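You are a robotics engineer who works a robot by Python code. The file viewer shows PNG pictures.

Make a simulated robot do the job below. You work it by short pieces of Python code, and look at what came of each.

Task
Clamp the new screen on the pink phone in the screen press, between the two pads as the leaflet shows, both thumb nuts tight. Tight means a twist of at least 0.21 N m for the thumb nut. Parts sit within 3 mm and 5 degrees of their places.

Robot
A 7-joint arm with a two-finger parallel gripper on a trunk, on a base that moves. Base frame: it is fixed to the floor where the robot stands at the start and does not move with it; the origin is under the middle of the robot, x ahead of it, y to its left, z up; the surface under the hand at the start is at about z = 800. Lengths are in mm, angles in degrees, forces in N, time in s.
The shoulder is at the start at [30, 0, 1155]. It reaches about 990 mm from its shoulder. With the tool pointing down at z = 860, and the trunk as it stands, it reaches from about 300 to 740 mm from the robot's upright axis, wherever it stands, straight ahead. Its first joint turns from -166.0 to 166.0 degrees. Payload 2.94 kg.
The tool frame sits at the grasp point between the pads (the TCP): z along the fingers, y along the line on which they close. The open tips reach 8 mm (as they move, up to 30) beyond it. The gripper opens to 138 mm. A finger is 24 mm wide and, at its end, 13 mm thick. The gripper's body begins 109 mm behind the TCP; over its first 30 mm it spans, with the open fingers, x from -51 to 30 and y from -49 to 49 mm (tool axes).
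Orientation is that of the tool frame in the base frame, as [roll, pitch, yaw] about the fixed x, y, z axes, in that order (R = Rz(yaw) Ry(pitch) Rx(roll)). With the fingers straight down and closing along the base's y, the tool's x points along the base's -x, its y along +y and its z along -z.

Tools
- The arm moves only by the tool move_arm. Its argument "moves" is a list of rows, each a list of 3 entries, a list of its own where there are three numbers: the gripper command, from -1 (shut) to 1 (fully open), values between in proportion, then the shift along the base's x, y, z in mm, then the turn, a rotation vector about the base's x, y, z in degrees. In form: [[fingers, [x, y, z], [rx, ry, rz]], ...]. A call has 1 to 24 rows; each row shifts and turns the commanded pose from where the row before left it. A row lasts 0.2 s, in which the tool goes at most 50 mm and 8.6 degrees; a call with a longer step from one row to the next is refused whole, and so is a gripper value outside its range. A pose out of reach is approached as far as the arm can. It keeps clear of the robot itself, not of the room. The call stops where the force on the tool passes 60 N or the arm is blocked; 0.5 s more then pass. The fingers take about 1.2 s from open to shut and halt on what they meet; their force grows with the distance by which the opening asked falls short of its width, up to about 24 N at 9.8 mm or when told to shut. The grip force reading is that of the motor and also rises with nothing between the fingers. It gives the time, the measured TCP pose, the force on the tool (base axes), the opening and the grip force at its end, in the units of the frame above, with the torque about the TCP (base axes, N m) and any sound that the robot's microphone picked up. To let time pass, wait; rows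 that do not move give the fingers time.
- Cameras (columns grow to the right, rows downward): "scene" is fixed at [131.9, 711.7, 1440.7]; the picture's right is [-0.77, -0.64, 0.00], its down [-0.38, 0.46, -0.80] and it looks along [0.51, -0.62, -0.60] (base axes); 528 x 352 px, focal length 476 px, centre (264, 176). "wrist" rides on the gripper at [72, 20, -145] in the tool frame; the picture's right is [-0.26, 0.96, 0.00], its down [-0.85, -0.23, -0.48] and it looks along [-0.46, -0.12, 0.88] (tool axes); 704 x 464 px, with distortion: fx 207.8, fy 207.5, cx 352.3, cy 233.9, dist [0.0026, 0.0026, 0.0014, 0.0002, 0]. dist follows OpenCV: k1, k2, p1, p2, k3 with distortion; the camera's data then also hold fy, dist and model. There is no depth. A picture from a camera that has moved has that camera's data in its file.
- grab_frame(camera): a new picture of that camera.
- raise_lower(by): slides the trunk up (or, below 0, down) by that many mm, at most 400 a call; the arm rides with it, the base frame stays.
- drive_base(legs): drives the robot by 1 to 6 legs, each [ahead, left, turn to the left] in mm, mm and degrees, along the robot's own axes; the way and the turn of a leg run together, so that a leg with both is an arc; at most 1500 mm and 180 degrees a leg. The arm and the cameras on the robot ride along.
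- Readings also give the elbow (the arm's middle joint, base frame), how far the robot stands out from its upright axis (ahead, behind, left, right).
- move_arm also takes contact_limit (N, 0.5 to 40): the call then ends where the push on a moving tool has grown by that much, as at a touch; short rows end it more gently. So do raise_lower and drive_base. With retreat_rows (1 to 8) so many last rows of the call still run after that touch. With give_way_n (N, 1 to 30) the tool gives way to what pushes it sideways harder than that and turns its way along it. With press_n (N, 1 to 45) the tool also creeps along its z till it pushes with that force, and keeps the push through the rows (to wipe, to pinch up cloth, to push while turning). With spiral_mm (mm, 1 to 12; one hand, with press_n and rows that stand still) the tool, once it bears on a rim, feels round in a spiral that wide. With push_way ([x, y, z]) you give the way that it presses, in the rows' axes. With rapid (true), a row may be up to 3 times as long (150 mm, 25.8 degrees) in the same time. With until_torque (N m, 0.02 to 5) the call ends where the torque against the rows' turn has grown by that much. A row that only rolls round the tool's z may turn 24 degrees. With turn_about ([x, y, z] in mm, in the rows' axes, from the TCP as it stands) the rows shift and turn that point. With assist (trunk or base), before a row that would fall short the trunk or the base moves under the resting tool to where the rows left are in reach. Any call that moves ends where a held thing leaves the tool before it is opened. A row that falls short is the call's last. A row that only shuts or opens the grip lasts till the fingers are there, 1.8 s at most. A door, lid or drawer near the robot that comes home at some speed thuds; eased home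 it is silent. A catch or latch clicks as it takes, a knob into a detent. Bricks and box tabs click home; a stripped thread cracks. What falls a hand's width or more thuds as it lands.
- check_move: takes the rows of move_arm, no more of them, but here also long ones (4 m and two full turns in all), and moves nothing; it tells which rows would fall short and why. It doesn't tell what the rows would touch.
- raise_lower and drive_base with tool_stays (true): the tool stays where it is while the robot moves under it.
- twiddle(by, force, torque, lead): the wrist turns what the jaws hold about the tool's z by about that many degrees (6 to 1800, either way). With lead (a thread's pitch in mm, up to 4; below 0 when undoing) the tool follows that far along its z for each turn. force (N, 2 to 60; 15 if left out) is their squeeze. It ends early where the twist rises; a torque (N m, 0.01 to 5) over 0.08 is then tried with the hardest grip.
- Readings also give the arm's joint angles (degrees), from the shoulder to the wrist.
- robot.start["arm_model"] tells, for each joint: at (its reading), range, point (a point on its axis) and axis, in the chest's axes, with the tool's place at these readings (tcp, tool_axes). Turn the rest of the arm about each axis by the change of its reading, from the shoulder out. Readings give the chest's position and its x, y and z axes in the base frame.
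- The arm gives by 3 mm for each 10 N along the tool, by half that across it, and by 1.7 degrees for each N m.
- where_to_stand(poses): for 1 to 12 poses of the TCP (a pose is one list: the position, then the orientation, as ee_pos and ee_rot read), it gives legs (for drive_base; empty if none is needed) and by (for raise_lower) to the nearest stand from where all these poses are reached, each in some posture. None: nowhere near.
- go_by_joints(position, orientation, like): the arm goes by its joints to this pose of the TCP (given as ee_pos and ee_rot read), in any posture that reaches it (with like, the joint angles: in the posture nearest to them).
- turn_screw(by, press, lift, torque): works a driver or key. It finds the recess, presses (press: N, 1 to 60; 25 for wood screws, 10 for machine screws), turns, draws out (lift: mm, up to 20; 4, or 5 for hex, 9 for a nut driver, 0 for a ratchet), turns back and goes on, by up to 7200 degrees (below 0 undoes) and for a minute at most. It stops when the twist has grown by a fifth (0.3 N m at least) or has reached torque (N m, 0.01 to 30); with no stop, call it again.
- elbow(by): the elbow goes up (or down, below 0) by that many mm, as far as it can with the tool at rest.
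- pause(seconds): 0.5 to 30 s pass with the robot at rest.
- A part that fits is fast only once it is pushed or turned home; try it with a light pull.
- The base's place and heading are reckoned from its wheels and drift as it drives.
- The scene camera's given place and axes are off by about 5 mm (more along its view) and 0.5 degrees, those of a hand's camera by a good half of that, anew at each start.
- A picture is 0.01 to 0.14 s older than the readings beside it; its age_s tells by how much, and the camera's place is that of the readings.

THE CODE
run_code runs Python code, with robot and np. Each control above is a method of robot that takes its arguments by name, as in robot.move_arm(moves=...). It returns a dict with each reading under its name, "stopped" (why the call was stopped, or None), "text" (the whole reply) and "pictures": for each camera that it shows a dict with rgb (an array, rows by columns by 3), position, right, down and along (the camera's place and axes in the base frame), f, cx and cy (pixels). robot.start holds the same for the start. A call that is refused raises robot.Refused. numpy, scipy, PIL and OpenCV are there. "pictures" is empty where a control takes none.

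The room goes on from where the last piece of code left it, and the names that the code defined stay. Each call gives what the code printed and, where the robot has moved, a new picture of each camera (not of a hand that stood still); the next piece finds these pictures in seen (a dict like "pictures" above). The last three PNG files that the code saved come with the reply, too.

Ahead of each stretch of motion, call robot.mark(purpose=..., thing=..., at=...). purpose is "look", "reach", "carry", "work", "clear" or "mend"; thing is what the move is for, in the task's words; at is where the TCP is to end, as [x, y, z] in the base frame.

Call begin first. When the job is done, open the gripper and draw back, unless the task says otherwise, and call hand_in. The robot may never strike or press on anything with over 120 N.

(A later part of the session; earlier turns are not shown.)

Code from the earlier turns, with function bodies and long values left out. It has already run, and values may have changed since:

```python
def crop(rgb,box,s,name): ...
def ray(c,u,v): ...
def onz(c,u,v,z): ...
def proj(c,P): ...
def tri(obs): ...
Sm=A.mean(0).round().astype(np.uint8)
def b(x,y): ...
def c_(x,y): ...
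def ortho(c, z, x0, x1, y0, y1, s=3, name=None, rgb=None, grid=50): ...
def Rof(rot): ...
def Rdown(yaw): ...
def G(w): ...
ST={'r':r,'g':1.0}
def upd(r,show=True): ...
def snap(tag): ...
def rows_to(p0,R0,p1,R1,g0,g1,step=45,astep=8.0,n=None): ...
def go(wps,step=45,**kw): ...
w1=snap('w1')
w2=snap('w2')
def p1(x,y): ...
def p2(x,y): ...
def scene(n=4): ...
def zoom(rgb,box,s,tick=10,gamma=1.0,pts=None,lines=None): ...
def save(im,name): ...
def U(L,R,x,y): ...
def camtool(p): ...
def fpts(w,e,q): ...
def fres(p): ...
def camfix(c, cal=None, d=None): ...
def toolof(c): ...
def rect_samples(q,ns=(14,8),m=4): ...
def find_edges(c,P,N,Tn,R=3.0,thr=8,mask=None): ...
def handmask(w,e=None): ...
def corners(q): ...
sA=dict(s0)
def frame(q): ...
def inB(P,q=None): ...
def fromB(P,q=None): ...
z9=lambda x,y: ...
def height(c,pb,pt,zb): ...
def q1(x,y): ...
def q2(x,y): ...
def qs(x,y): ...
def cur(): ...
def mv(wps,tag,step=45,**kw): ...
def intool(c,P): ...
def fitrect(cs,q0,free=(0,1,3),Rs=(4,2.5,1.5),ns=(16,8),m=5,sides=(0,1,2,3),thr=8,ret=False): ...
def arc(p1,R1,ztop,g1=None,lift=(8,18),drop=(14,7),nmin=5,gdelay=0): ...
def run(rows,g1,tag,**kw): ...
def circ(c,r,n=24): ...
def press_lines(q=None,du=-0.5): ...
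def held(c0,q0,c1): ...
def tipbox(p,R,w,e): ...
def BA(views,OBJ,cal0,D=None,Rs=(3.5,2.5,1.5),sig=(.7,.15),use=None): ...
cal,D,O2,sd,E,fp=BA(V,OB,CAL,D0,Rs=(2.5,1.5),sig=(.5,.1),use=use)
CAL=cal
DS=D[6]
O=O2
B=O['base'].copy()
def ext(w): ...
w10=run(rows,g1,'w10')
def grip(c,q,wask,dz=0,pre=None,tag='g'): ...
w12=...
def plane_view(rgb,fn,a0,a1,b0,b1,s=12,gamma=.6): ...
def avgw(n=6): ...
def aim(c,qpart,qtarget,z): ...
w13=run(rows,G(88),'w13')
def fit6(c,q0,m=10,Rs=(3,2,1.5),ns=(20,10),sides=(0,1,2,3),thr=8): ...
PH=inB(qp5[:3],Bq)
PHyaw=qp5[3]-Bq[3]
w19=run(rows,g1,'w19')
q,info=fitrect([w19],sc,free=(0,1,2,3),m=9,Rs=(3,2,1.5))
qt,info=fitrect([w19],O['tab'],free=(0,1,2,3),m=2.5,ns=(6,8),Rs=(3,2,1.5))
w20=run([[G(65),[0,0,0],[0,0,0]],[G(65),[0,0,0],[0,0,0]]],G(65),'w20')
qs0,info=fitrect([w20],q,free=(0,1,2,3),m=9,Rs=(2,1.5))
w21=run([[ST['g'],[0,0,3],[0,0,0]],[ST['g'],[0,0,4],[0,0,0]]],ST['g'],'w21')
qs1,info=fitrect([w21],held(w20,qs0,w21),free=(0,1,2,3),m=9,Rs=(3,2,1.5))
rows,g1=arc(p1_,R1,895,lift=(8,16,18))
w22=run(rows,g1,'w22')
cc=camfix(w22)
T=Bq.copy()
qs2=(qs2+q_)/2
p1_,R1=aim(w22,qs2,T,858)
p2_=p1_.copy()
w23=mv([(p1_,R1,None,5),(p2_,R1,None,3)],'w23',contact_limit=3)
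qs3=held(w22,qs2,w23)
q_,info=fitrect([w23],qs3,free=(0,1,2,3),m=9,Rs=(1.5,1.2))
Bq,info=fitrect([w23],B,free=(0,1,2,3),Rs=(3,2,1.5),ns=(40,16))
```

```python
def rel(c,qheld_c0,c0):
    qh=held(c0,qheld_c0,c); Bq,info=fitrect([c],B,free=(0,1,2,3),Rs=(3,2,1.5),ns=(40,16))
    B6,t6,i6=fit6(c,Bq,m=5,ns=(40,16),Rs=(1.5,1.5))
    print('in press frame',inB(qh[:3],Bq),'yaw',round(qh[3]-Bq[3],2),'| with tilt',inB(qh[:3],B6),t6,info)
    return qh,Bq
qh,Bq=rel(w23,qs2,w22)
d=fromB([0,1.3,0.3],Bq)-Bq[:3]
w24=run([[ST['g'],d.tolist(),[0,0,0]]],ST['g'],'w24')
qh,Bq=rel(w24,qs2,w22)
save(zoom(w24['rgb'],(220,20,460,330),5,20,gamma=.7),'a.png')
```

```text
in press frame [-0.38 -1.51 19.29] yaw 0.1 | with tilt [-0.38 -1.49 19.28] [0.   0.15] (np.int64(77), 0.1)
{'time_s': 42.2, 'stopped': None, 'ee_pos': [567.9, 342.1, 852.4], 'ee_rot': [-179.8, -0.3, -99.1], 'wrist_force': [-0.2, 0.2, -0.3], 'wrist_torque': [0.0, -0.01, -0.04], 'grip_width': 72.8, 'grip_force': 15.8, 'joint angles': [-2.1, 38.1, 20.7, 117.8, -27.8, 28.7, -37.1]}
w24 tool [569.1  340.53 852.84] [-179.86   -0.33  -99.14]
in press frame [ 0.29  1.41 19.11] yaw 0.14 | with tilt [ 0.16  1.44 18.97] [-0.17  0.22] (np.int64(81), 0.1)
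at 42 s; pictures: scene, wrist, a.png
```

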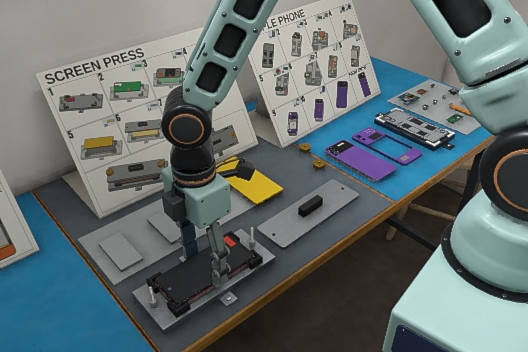

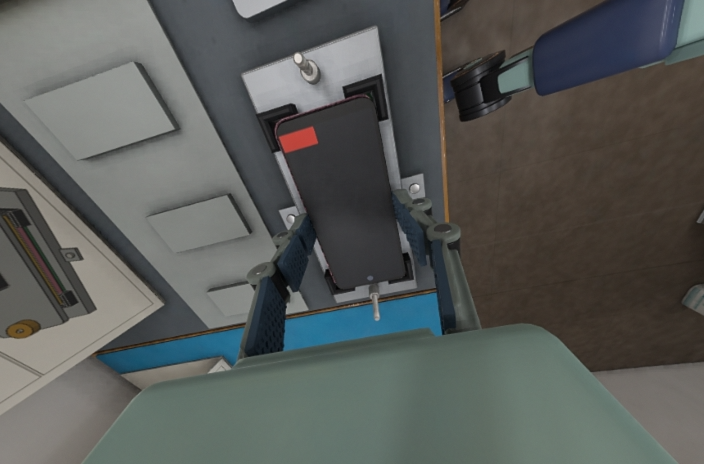

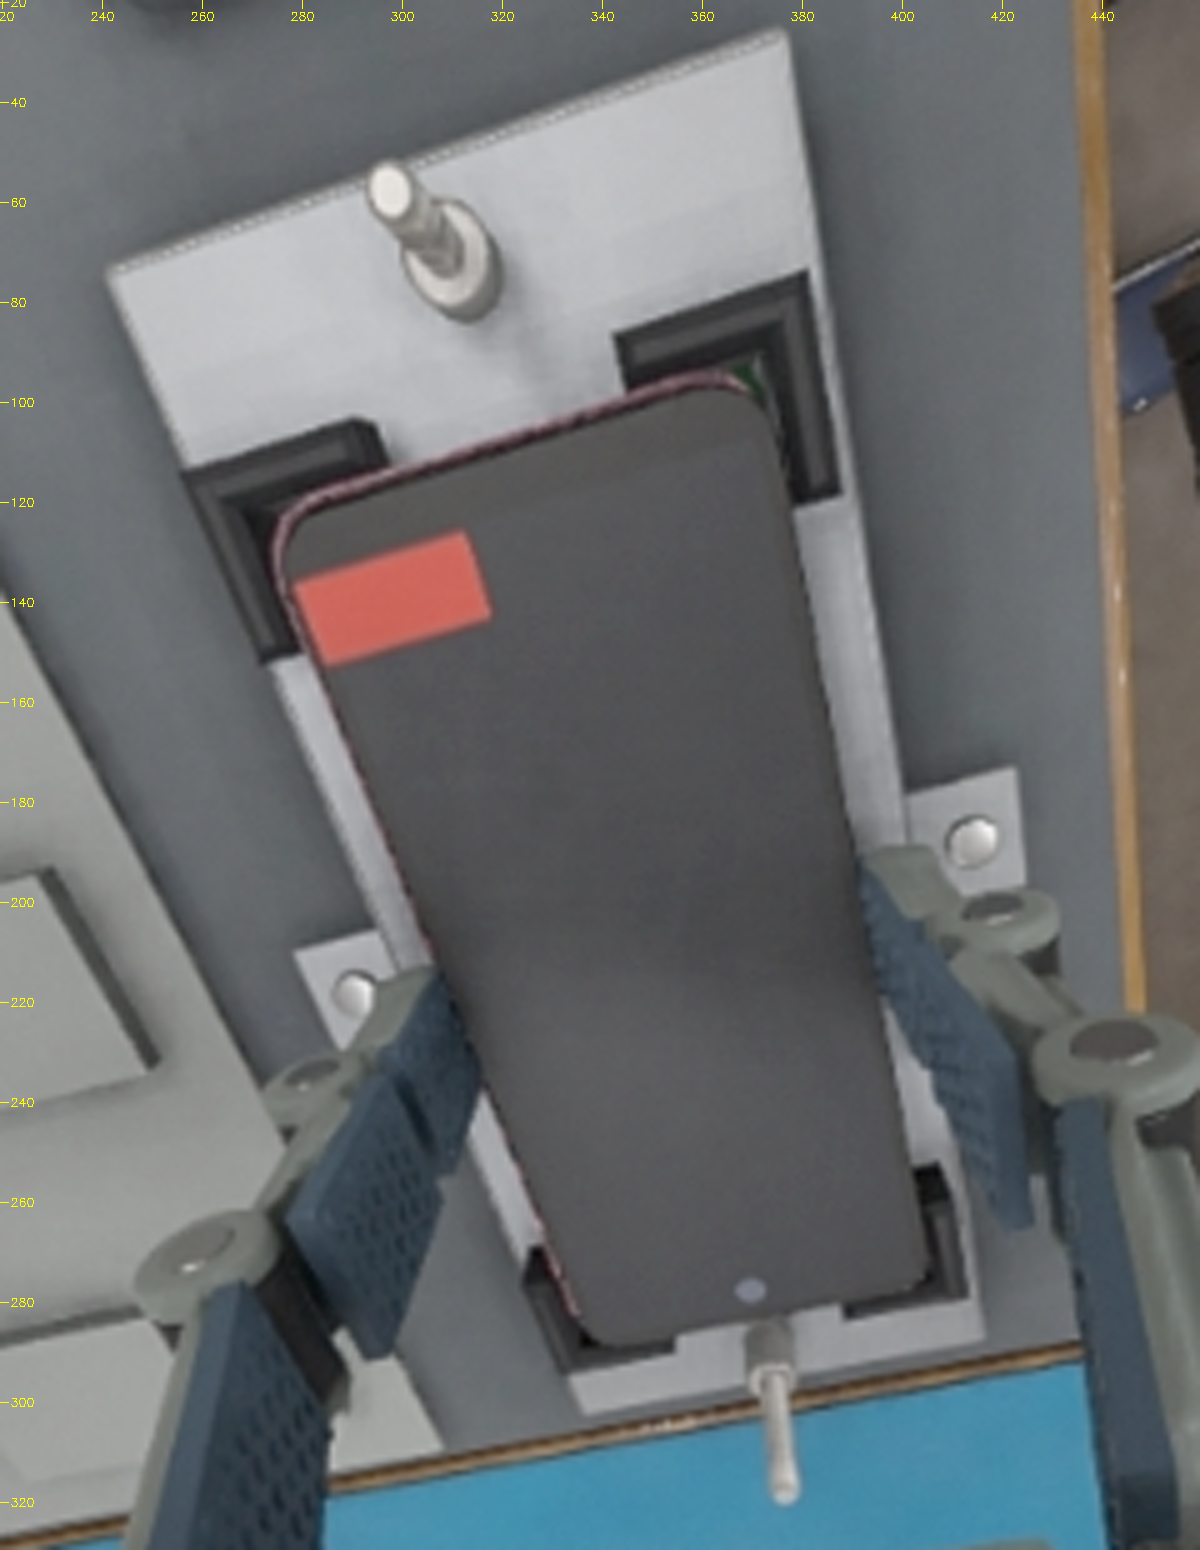

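```python
d=fromB([-0.5,-1.3,0.5],Bq)-Bq[:3]
w25=run([[ST['g'],d.tolist(),[0,0,0]]],ST['g'],'w25')
qh,Bq=rel(w25,qs2,w22)
save(zoom(w25['rgb'],(220,20,460,330),5,20,gamma=.7),'a.png')
```

```text
{'time_s': 42.9, 'stopped': None, 'ee_pos': [570.0, 340.3, 855.0], 'ee_rot': [-179.9, -0.3, -99.3], 'wrist_force': [0.3, -0.2, -0.9], 'wrist_torque': [-0.05, -0.01, 0.0], 'grip_width': 72.8, 'grip_force': 15.4, 'joint angles': [-1.8, 38.2, 20.8, 117.6, -27.7, 29.0, -37.4]}
w25 tool [569.26 340.03 855.54] [-179.87   -0.24  -99.17]
in press frame [-0.45 -0.59 19.94] yaw 0.1 | with tilt [-0.55 -0.56 19.84] [-0.13  0.13] (np.int64(77), 0.11)
at 43 s; pictures: scene, wrist, a.png
```

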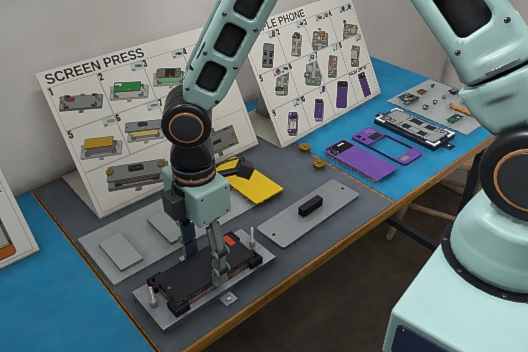

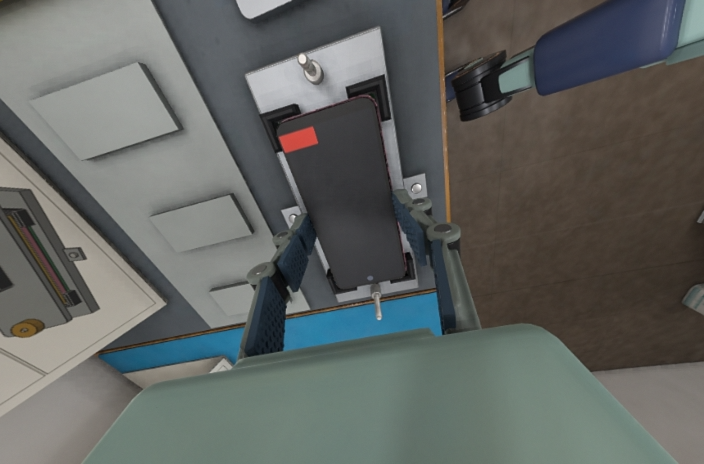

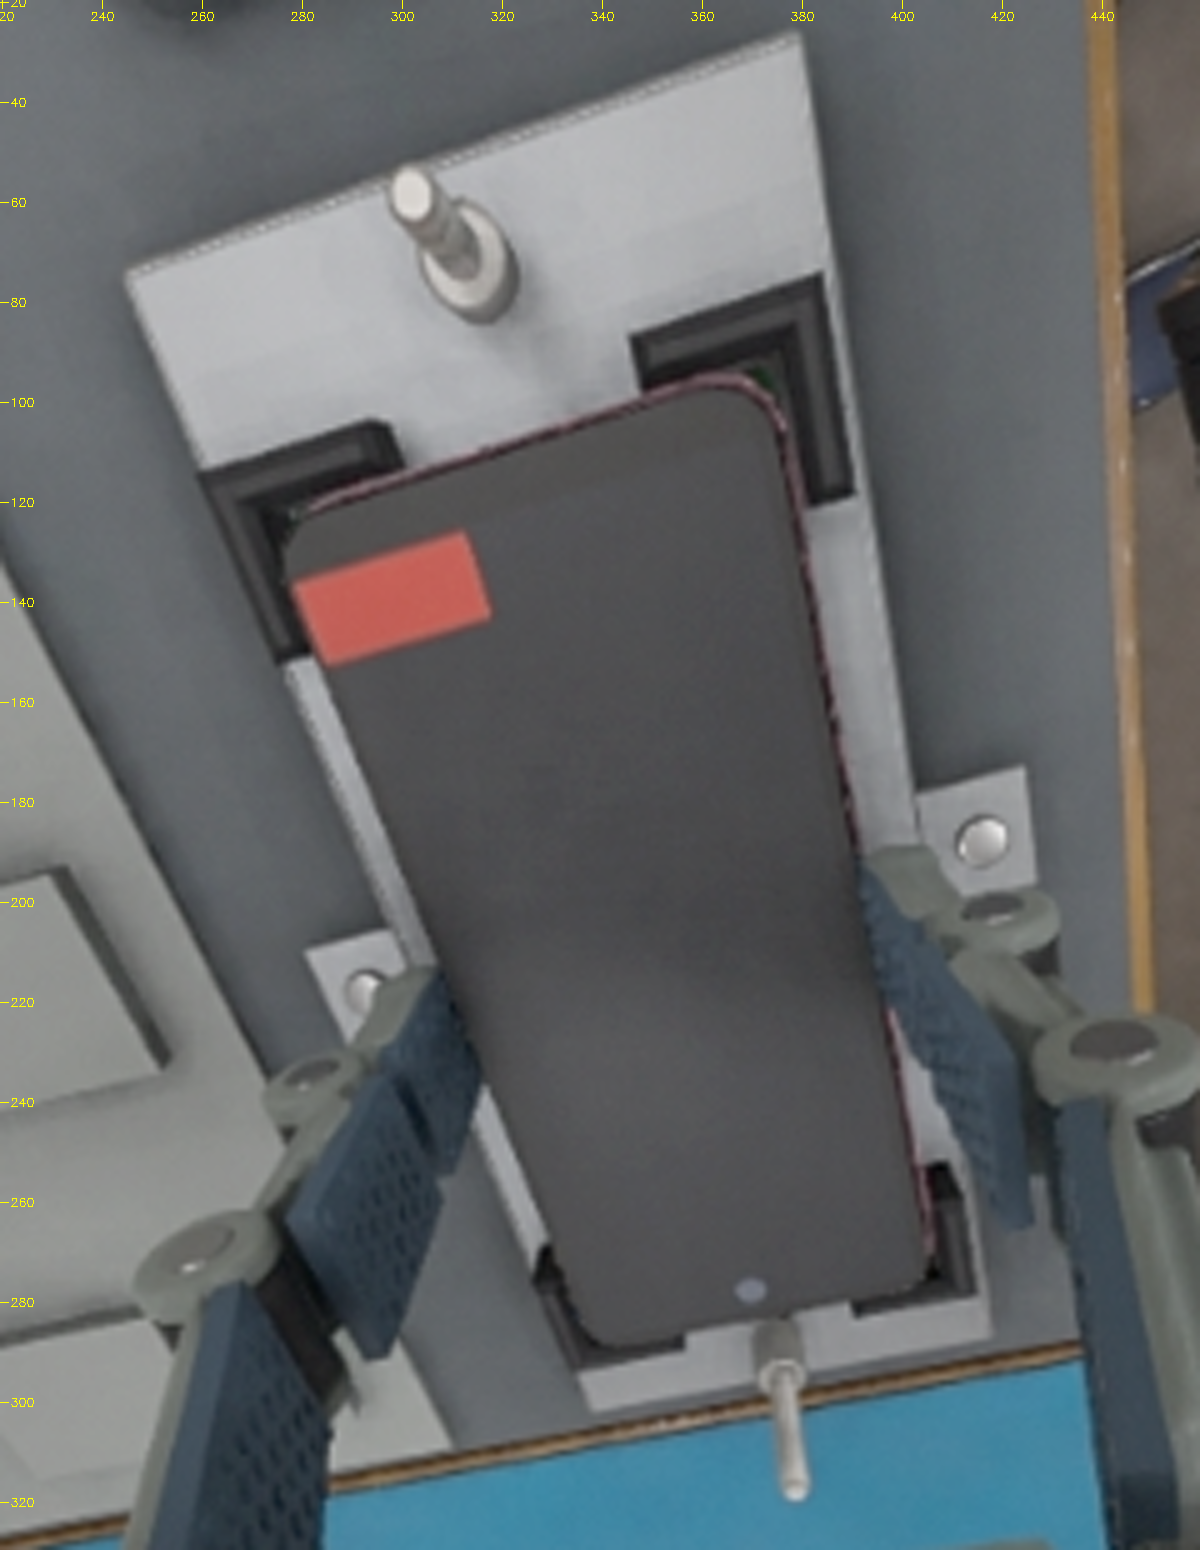

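```python
robot.mark(purpose="clear",thing="new screen",at=[569,340,855])
w26=run([[G(77),[0,0,0],[0,0,0]],[G(88),[0,0,0],[0,0,0]]],G(88),'w26')
w26['rgb']=avgw()
B6,tb,info=fit6(w26,B,m=5,ns=(40,16)); print('base',B6,tb,info)
# red tab relative to the screen, from the pictures while it was held
qt0=held(w19,qt,w19); tb_,i_=fitrect([w20],qt,free=(0,1,2,3),m=2.5,ns=(6,8),Rs=(2,1.5)); TAB=inB(tb_[:3],qs0); print('tab in screen',TAB)
q0=qh.copy(); q0[:3]=fromB([-0.5,-0.4,14.2],B6)
qs5,ts,info=fit6(w26,q0,m=9,Rs=(2,1.5)); print('screen',inB(qs5[:3],B6),qs5[3]-B6[3],ts,info)
cc=camfix(w26)
Tq=B6.copy(); Tq[:3]=fromB(PH,B6); Tq[3]+=PHyaw; Tq[4:]=[165,75.9]
save(zoom(w26['rgb'],(245,70,435,310),6,20,gamma=.6),'a.png')
save(zoom(w26['rgb'],(245,70,435,310),6,20,gamma=.6,lines=[proj(cc,corners(qs5)),proj(cc,corners(Tq))]),'b.png')
s=scene(); save(zoom(s['rgb'],(125,215,285,335),9,10,gamma=.6),'c.png')
```

```text
{'time_s': 43.6, 'stopped': None, 'ee_pos': [570.0, 340.3, 855.0], 'ee_rot': [-179.9, -0.3, -99.3], 'wrist_force': [0.2, 1.0, -0.9], 'wrist_torque': [-0.02, -0.03, 0.04], 'grip_width': 88.4, 'grip_force': 0.1, 'joint angles': [-1.9, 38.2, 20.8, 117.5, -27.8, 29.0, -37.4]}
w26 tool [569.29 339.96 855.52] [-179.85   -0.27  -99.18]
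base [568.48 338.52 813.18  80.68 234.24  98.4 ] [-0.13  0.11] (88, 0.11)
tab in screen [-66.91 -22.12  -1.  ]
screen [-0.94  0.52 15.65] 0.20213163426959113 [-0.43 -2.48] (59, 0.21)
at 44 s; pictures: scene, wrist, a.png, b.png, c.png
```

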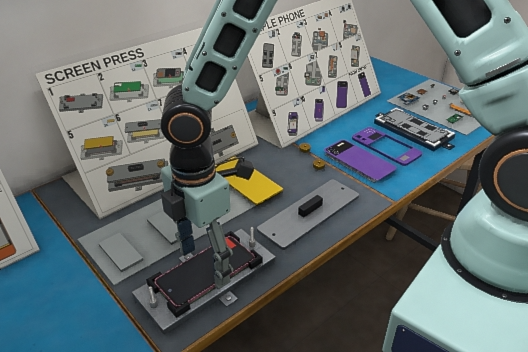

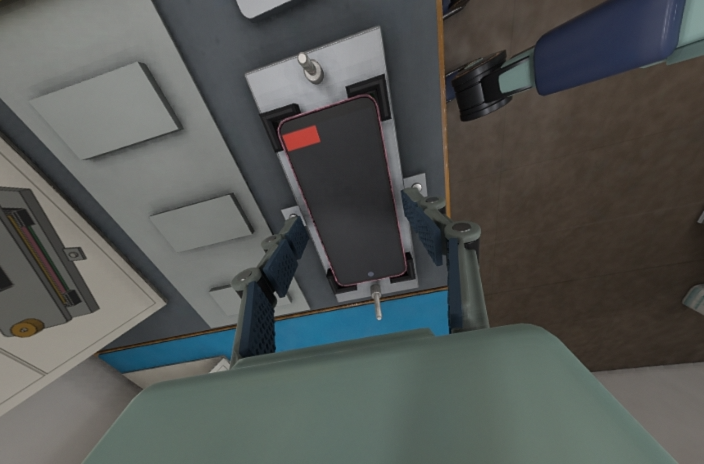

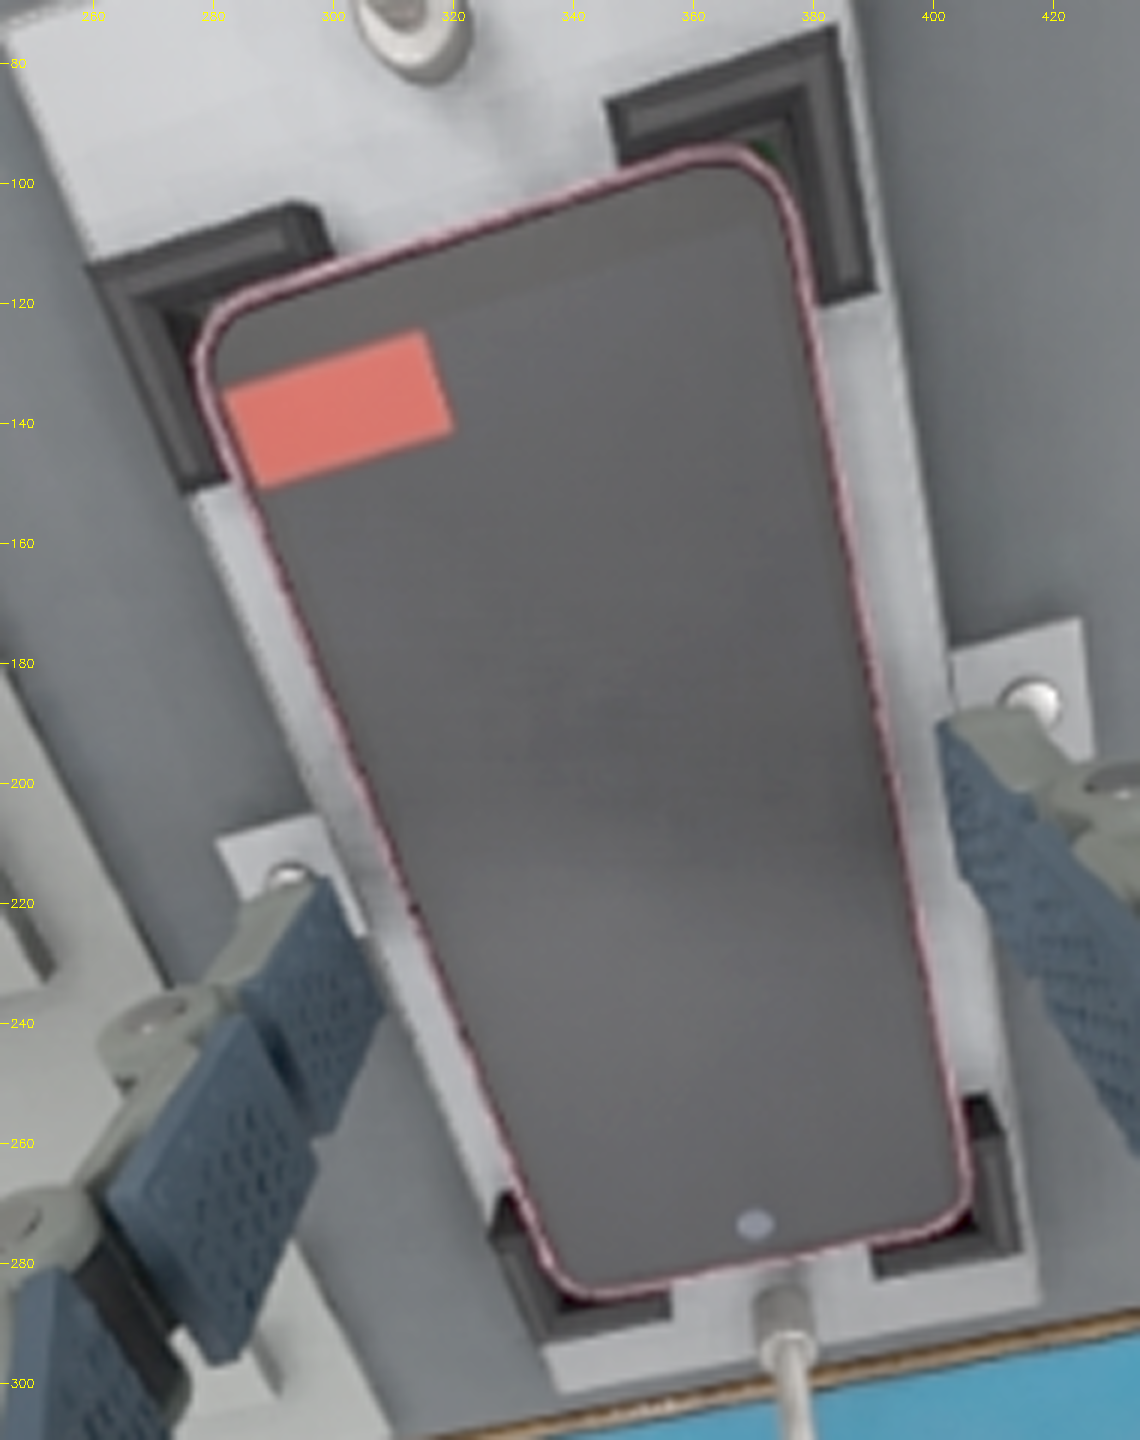

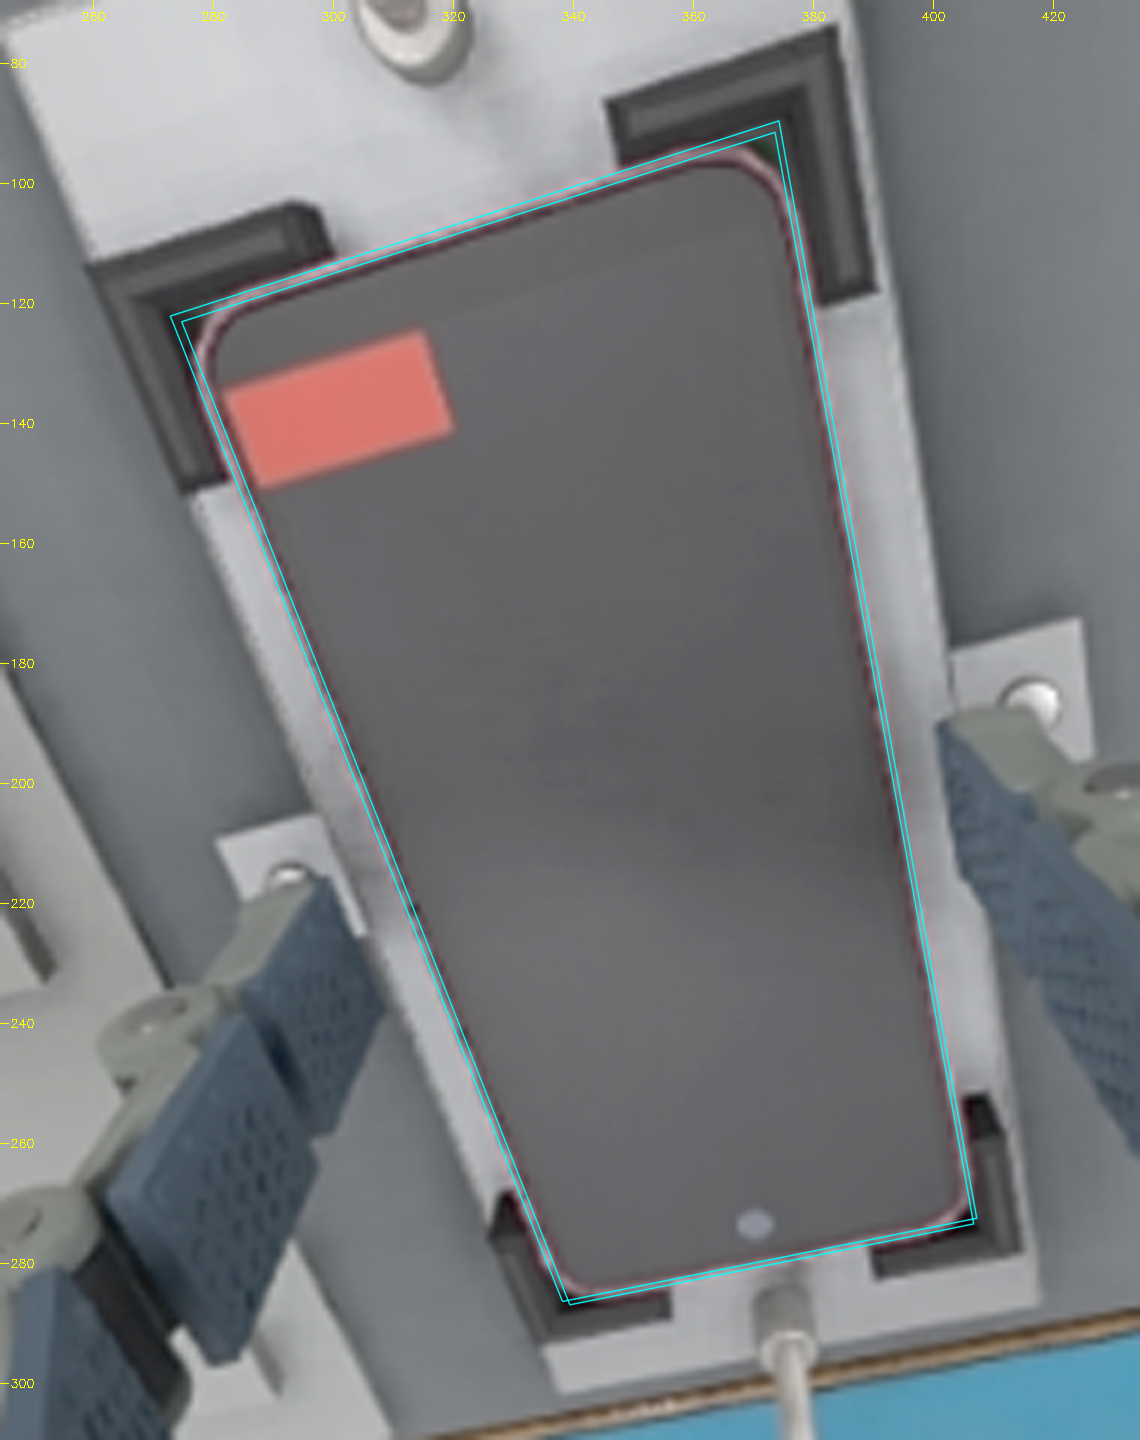

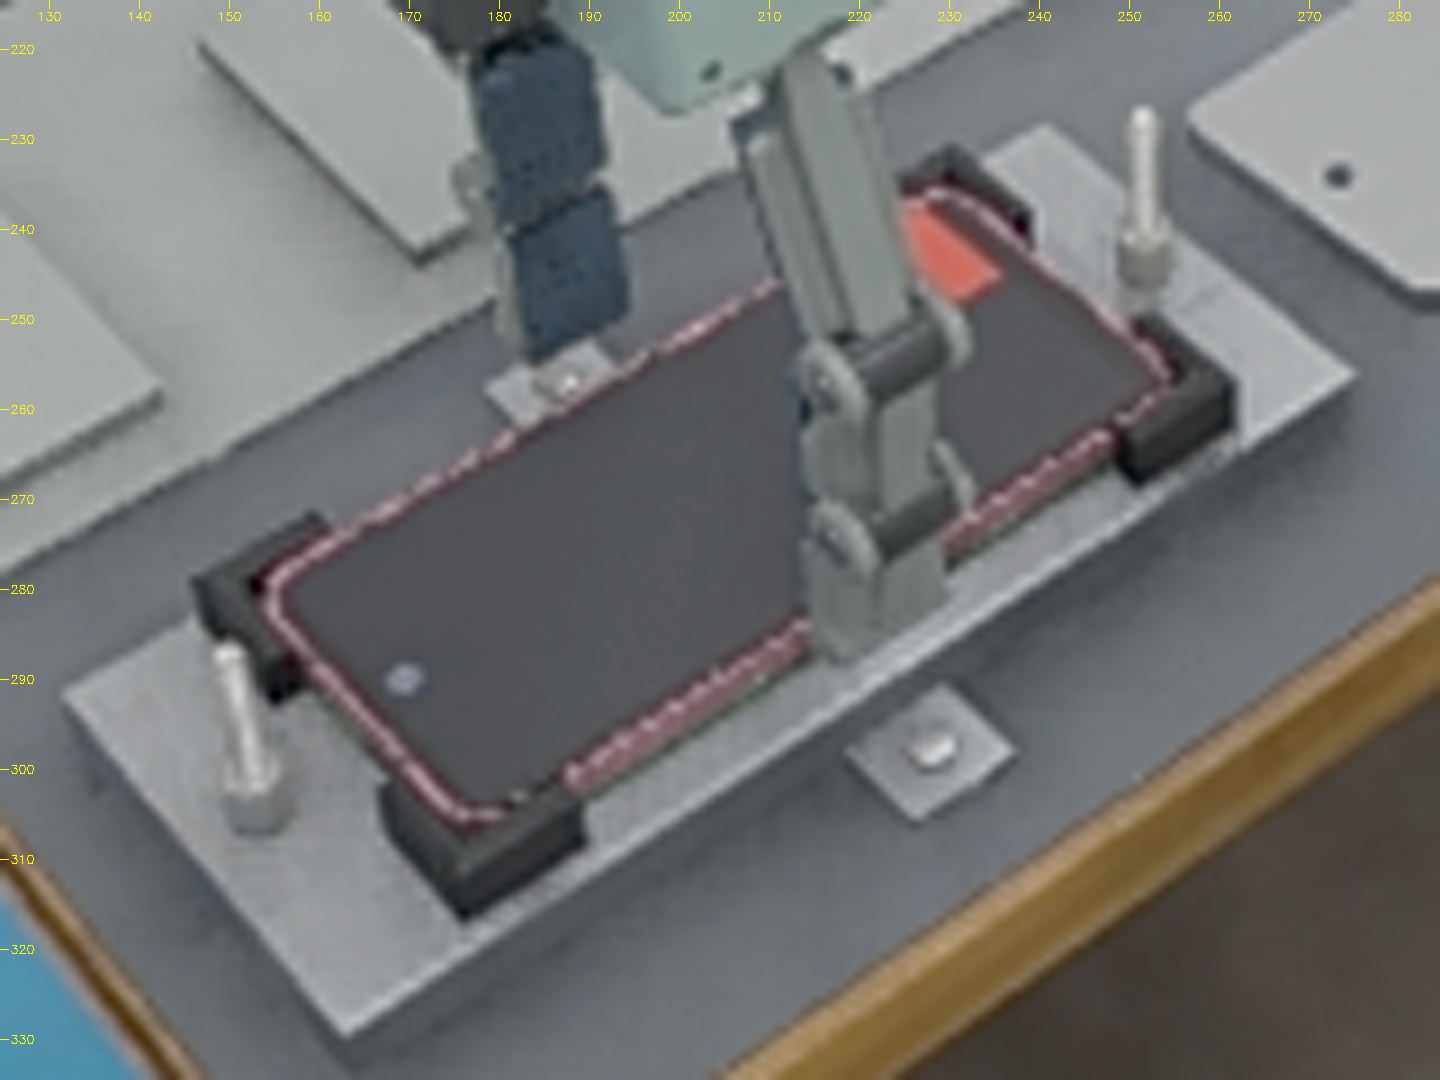

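```python
q0=O['tab'].copy(); q0[:3]=fromB(np.array([-0.5,-0.2,13.5])+[TAB[0],TAB[1],0],B6); q0[3]=B6[3]
qt2,info=fitrect([w26],q0,free=(0,1,2,3),m=2.5,ns=(6,8),Rs=(2,1.5)); print('tab',inB(qt2[:3],B6)-[TAB[0],TAB[1],0],qt2[3]-B6[3],info)
ye=O['yellow']
robot.mark(purpose="reach",thing="yellow pad",at=[697,89,836])
rows,g1=arc([ye[0],ye[1],835.7],180+ye[3],897,lift=(10,20),drop=(18,11,5))
w27=run(rows,g1,'w27')
q,info=fitrect([w27],ye,free=(0,1,2,3),Rs=(3,2,1.5)); print(q,info,intool(w27,q[:3]))
save(zoom(w27['rgb'],(100,60,470,330),4,20,gamma=.7),'a.png')
```

```text
tab [-0.66  0.06 13.45] 0.2636218308068976 (np.int64(28), 0.03)
{'time_s': 47.3, 'stopped': None, 'ee_pos': [697.8, 89.5, 835.0], 'ee_rot': [-179.7, 0.0, 170.8], 'wrist_force': [0.1, 0.3, 0.1], 'wrist_torque': [0.02, -0.02, 0.01], 'grip_width': 88.4, 'grip_force': 0.0, 'joint angles': [13.0, 49.9, 1.7, 91.8, -2.5, 38.4, -0.6]}
w27 tool [697.92  87.81 834.35] [-179.83   -0.01  170.88]
[697.7   88.97 813.43  -9.27 165.35  75.97] (np.int64(48), 0.16) [ 0.4   1.17 20.92]
at 47 s; pictures: scene, wrist, a.png
```

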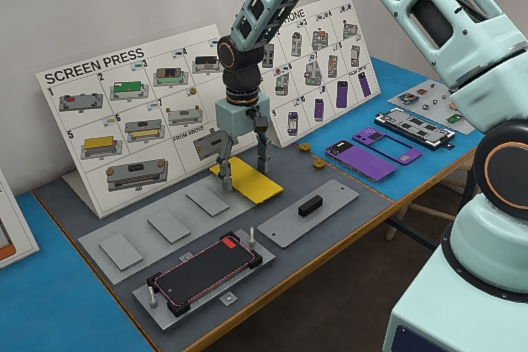

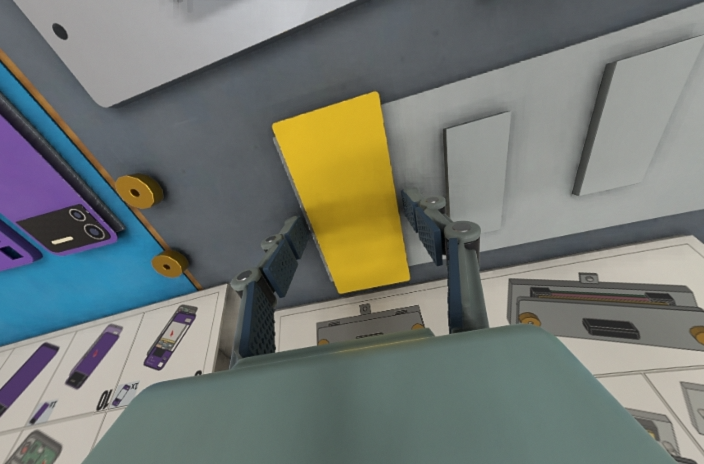

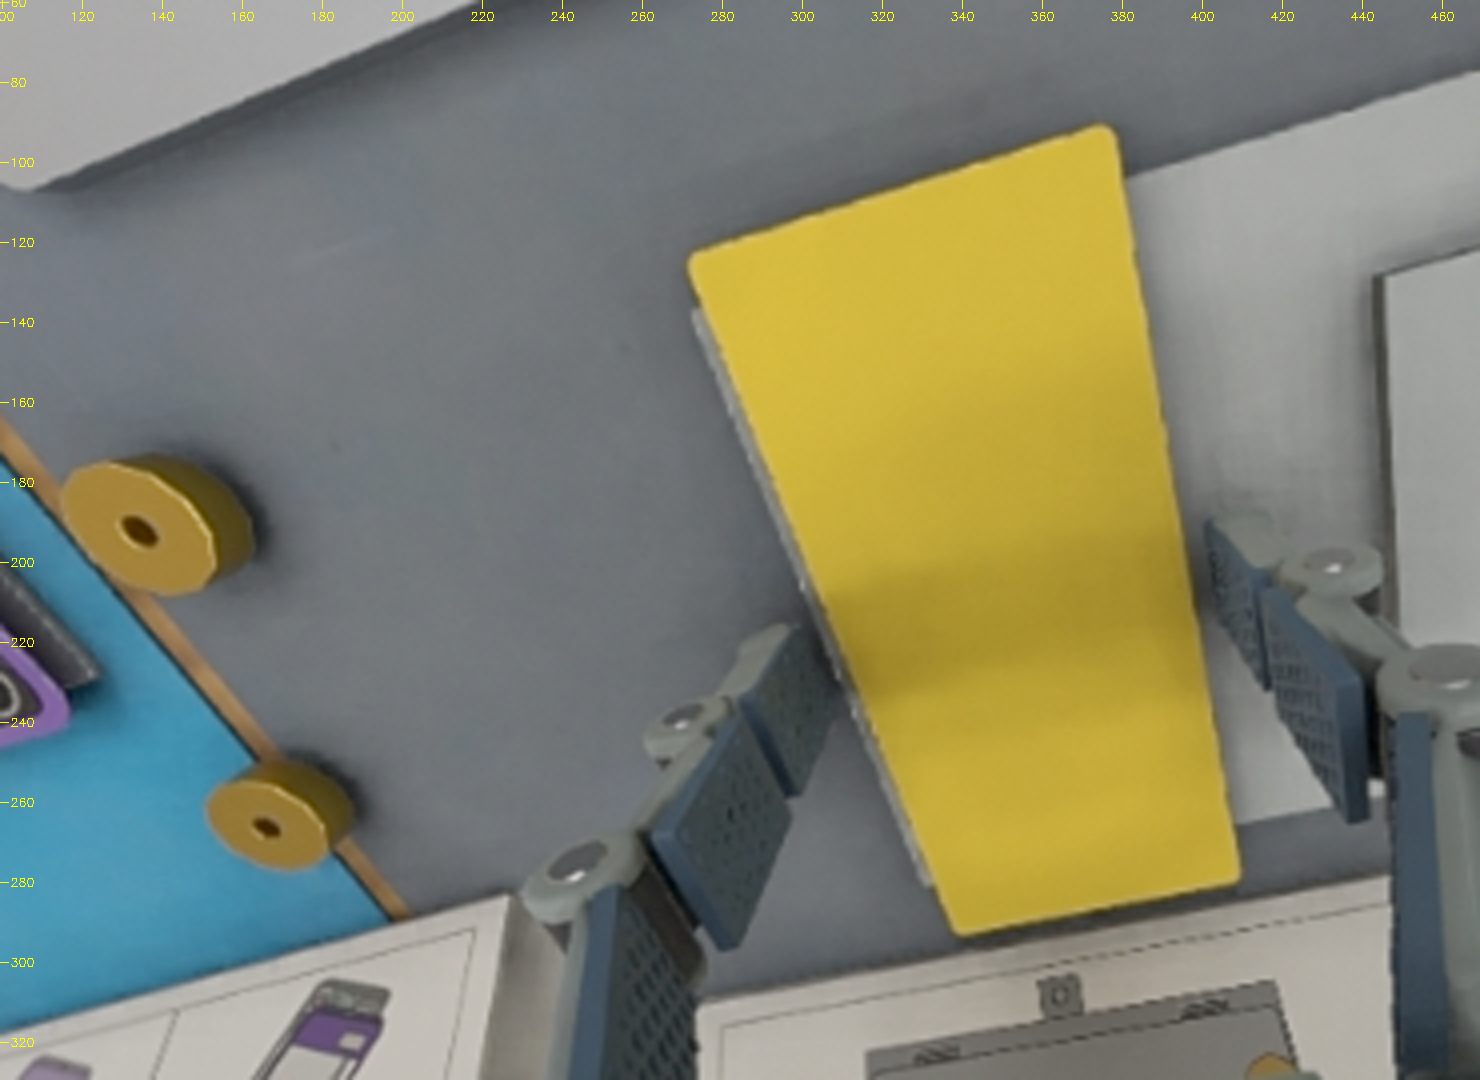

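```python
w28=run([[G(68),[0.1,0.6,0],[0,0,0]],[G(68),[0,0,0],[0,0,0]],[G(68),[0,0,0],[0,0,0]]],G(68),'w28')
qy0,info=fitrect([w28],q,free=(0,1,2,3),Rs=(2.5,1.5)); print(qy0,info,intool(w28,qy0[:3]))
assert 73<ST['r']['grip_width']<78 and intool(w28,qy0[:3])[2]<21.8
robot.mark(purpose="carry",thing="yellow pad",at=[569,338,853])
T=B.copy(); T[:3]=fromB([-0.3,0,0],B)
p1_,R1=aim(w28,qy0,T,862)
rows,g1=arc(p1_,R1,900,lift=(6,14,20),drop=(16,8))
print(np.sum([r_[2] for r_ in rows],0),len(rows))
w29=run(rows,g1,'w29')
qy1,info=fitrect([w29],held(w28,qy0,w29),free=(0,1,2,3),Rs=(2,1.5)); print(qy1,info,intool(w29,qy1[:3]))
qh,Bq=rel(w29,qy1,w29)
```

```text
{'time_s': 48.2, 'stopped': None, 'ee_pos': [697.8, 89.6, 835.0], 'ee_rot': [-179.7, 0.0, 170.8], 'wrist_force': [0.3, 0.1, 0.5], 'wrist_torque': [0.0, 0.01, -0.02], 'grip_width': 76.0, 'grip_force': 15.8, 'joint angles': [13.1, 49.9, 1.7, 91.8, -2.4, 38.3, -0.6]}
w28 tool [697.87  87.79 834.35] [-179.86    0.    170.88]
[697.53  87.27 814.27  -9.15 165.35  75.97] (np.int64(40), 0.09) [ 0.26 -0.52 20.09]
[ 0.13  0.09 89.8 ] 16
{'time_s': 51.9, 'stopped': None, 'ee_pos': [568.2, 339.5, 862.8], 'ee_rot': [179.9, -0.1, -99.9], 'wrist_force': [0.7, 1.0, 0.2], 'wrist_torque': [0.0, 0.0, 0.01], 'grip_width': 76.0, 'grip_force': 15.4, 'joint angles': [-1.5, 36.8, 20.9, 117.8, -25.4, 29.8, -39.0]}
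w29 tool [569.2  339.26 862.2 ] [179.82   0.05 -99.94]
[569.45 338.92 841.9   80.04 165.35  75.97] (np.int64(40), 0.11) [ 0.3  -0.37 20.3 ]
in press frame [ 0.63  0.19 30.93] yaw -0.5 | with tilt [ 0.57  0.22 30.85] [-0.08  0.11] (np.int64(83), 0.13)
at 52 s; pictures: scene, wrist
```

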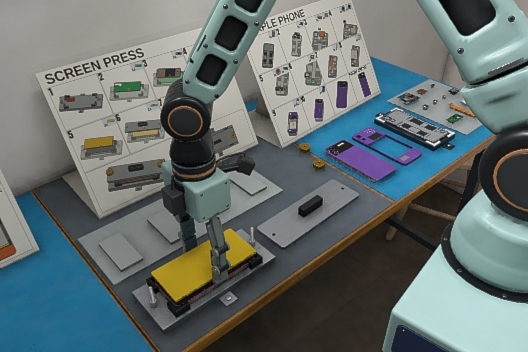

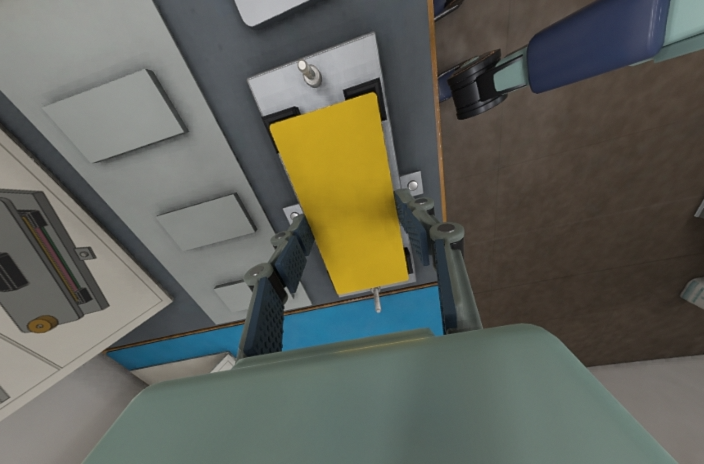

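```python
d=fromB([-0.5,-0.1,-3],Bq)-Bq[:3]
rows=[[ST['g'],d.tolist(),[0,0,0.5]]]+[[ST['g'],[0,0,-3.2],[0,0,0]]]*4
w30=run(rows,ST['g'],'w30',contact_limit=4)
qh,Bq=rel(w30,qy1,w29)
```

```text
{'time_s': 53.4, 'stopped': "stopped in row 5: the force on the tool changed by as much as was asked; the commanded pose now lies on the row's line, as far along as the tool got", 'ee_pos': [569.0, 339.6, 852.5], 'ee_rot': [180.0, 0.0, -99.0], 'wrist_force': [-1.1, -1.3, 0.4], 'wrist_torque': [0.04, -0.03, 0.03], 'grip_width': 76.0, 'grip_force': 16.0, 'joint angles': [-2.1, 38.2, 20.1, 117.7, -26.5, 28.4, -39.0]}
w30 tool [569.79 337.43 851.71] [179.87  -0.11 -99.04]
time_s: 53.4
ee_pos: [569.0, 339.6, 852.5]
ee_rot: [180.0, 0.0, -99.0]
wrist_force: [-1.1, -1.3, 0.4]
wrist_torque: [0.04, -0.03, 0.03]
grip_width: 76.0
grip_force: 16.0
joint angles: [-2.1, 38.2, 20.1, 117.7, -26.5, 28.4, -39.0]
elbow: [413.5, 222.2, 1416.5]
joints allow a turn about the tool's z of: [290.0, -160.0]
trunk travel left (down, up): [-375.0, 79.0]
robot x, y, heading: [136.7, 197.4, 0.3]
stands out: [492.0, 283.0, 283.0, 283.0]
chest position: [138.8, 199.0, 1153.9]
chest axes: [[1.0, 0.0042, 0.0001], [-0.0042, 1.0, 0.0], [-0.0001, 0.0, 1.0]]
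stopped in row 5: the force on the tool changed by as much as was asked; the commanded pose now lies on the row's line, as far along as the tool got
in press frame [ 0.2  -0.41 20.46] yaw 0.27 | with tilt [ 0.01 -0.34 20.18] [-0.24  0.23] (np.int64(81), 0.11)
at 53 s; pictures: scene, wrist
```

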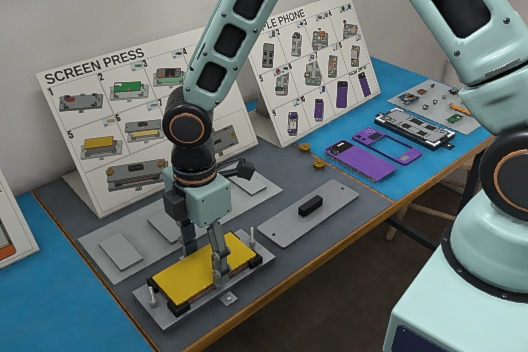

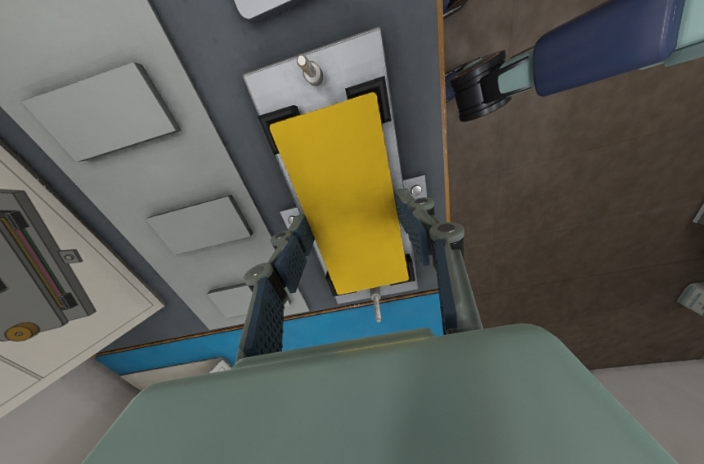

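```python
robot.mark(purpose="clear",thing="yellow pad",at=[569,338,852])
w31=run([[G(80),[0,0,0],[0,0,0]],[G(86),[0,0,0],[0,0,0]]],G(86),'w31')
B6,tb,info=fit6(w31,B,m=5,ns=(40,16)); q0=qh.copy(); q0[2]-=2
qy2,ty,info=fit6(w31,q0,m=5,Rs=(2.5,1.5)); print('yellow',inB(qy2[:3],B6),qy2[3]-B6[3],ty,tb,info)
PL=O['plate']
def blob(c,P,rpx=9,dark=True):
    cc=camfix(c,CAL,None if 'dist' in c else DS); u,v=proj(cc,P)[0]; g=c['rgb'].astype(float).mean(2)
    for it in range(3):
        x0,y0=int(round(u-rpx)),int(round(v-rpx)); sub=g[y0:y0+2*rpx+1,x0:x0+2*rpx+1]; Y,X=np.mgrid[y0:y0+2*rpx+1,x0:x0+2*rpx+1]
        bg=np.median(np.r_[sub[0],sub[-1],sub[:,0],sub[:,-1]]); lo=np.percentile(sub,2)
        wgt=np.clip(((bg-sub)/(bg-lo)-.3)/.4,0,1)*((X-u)**2+(Y-v)**2<rpx**2); u,v=(wgt*X).sum()/wgt.sum(),(wgt*Y).sum()/wgt.sum()
    return u,v,wgt.sum()
for c,d in ((w1,D[0]),(w2,D[1])):
    cc=camfix(c,CAL,d)
    for sg in (1,-1):
        u,v,a=blob(c,fromB([sg*104,0,0],PL),7); P=onz(cc,u,v,PL[2]); J=np.linalg.det(np.array([(onz(cc,u+1,v,PL[2])-P)[:2],(onz(cc,u,v+1,PL[2])-P)[:2]]))
        print(inB(P,PL),'dia',2*np.sqrt(abs(a*J)/np.pi))
for c,sg,rp in ((w10,1,14),(w13,1,14),(w27,-1,14)):
    q_,info=fitrect([c],PL,free=(0,1),m=8,ns=(30,12),Rs=(5,3,2)); cc=camfix(c)
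    u,v,a=blob(c,fromB([sg*104,0,0],q_),rp); P=onz(cc,u,v,PL[2]); J=np.linalg.det(np.array([(onz(cc,u+1,v,PL[2])-P)[:2],(onz(cc,u,v+1,PL[2])-P)[:2]]))
    print(inB(P,q_),'dia',2*np.sqrt(abs(a*J)/np.pi),info)
def hb(z0,z1,L=56,W=18): return [fromB(np.array([[i*L/2,j*W/2,z] for i,j in ((1,1),(1,-1),(-1,-1),(-1,1),(1,1))]),PL) for z in (z0,z1)]
a=zoom(w2['rgb'],(140,110,230,170),9,10,gamma=.5,lines=[proj(camfix(w2,CAL,D[1]),l) for l in hb(0,18)])
b_=zoom(Sm,(270,175,360,235),9,10,gamma=.5,lines=[proj(camfix(sA,CAL,DS),l) for l in hb(0,18)])
c2=zoom(w1['rgb'],(310,120,400,180),9,10,gamma=.5,lines=[proj(camfix(w1,CAL,D[0]),l) for l in hb(0,18)])
d2=zoom(w12['rgb'],(135,250,225,310),9,10,gamma=.5,lines=[proj(camfix(w12,CAL),l+[-1.1,-.4,0]) for l in hb(0,18)])
save(np.vstack([np.hstack([a,b_]),np.hstack([c2,d2])]),'a.png')
```

```text
{'time_s': 54.4, 'stopped': None, 'ee_pos': [569.0, 339.5, 852.5], 'ee_rot': [180.0, 0.0, -99.0], 'wrist_force': [0.1, 0.5, -0.2], 'wrist_torque': [0.03, 0.0, 0.0], 'grip_width': 86.0, 'grip_force': 0.0, 'joint angles': [-2.1, 38.2, 20.1, 117.7, -26.5, 28.4, -39.0]}
w31 tool [569.76 337.32 851.72] [179.9   -0.11 -99.03]
yellow [-0.01 -0.28 17.79] 0.13991091983866966 [0.12 0.2 ] [-0.21  0.21] (60, 0.06)
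[116.37  -1.71   0.  ] dia 14.977410961518489
[-118.01   -1.75    0.  ] dia 16.91735212667032
[103.85   0.17   0.  ] dia 6.960377511595126
[-104.22    0.12    0.  ] dia 6.76224297459086
[103.7    0.37   0.  ] dia 7.14994534348068 (np.int64(22), 0.05)
[103.69   0.27   0.  ] dia 7.183201843932633 (np.int64(20), 0.05)
[-104.17   -0.43    0.  ] dia 7.038740129477816 (np.int64(33), 0.08)
at 54 s; pictures: scene, wrist, a.png
```

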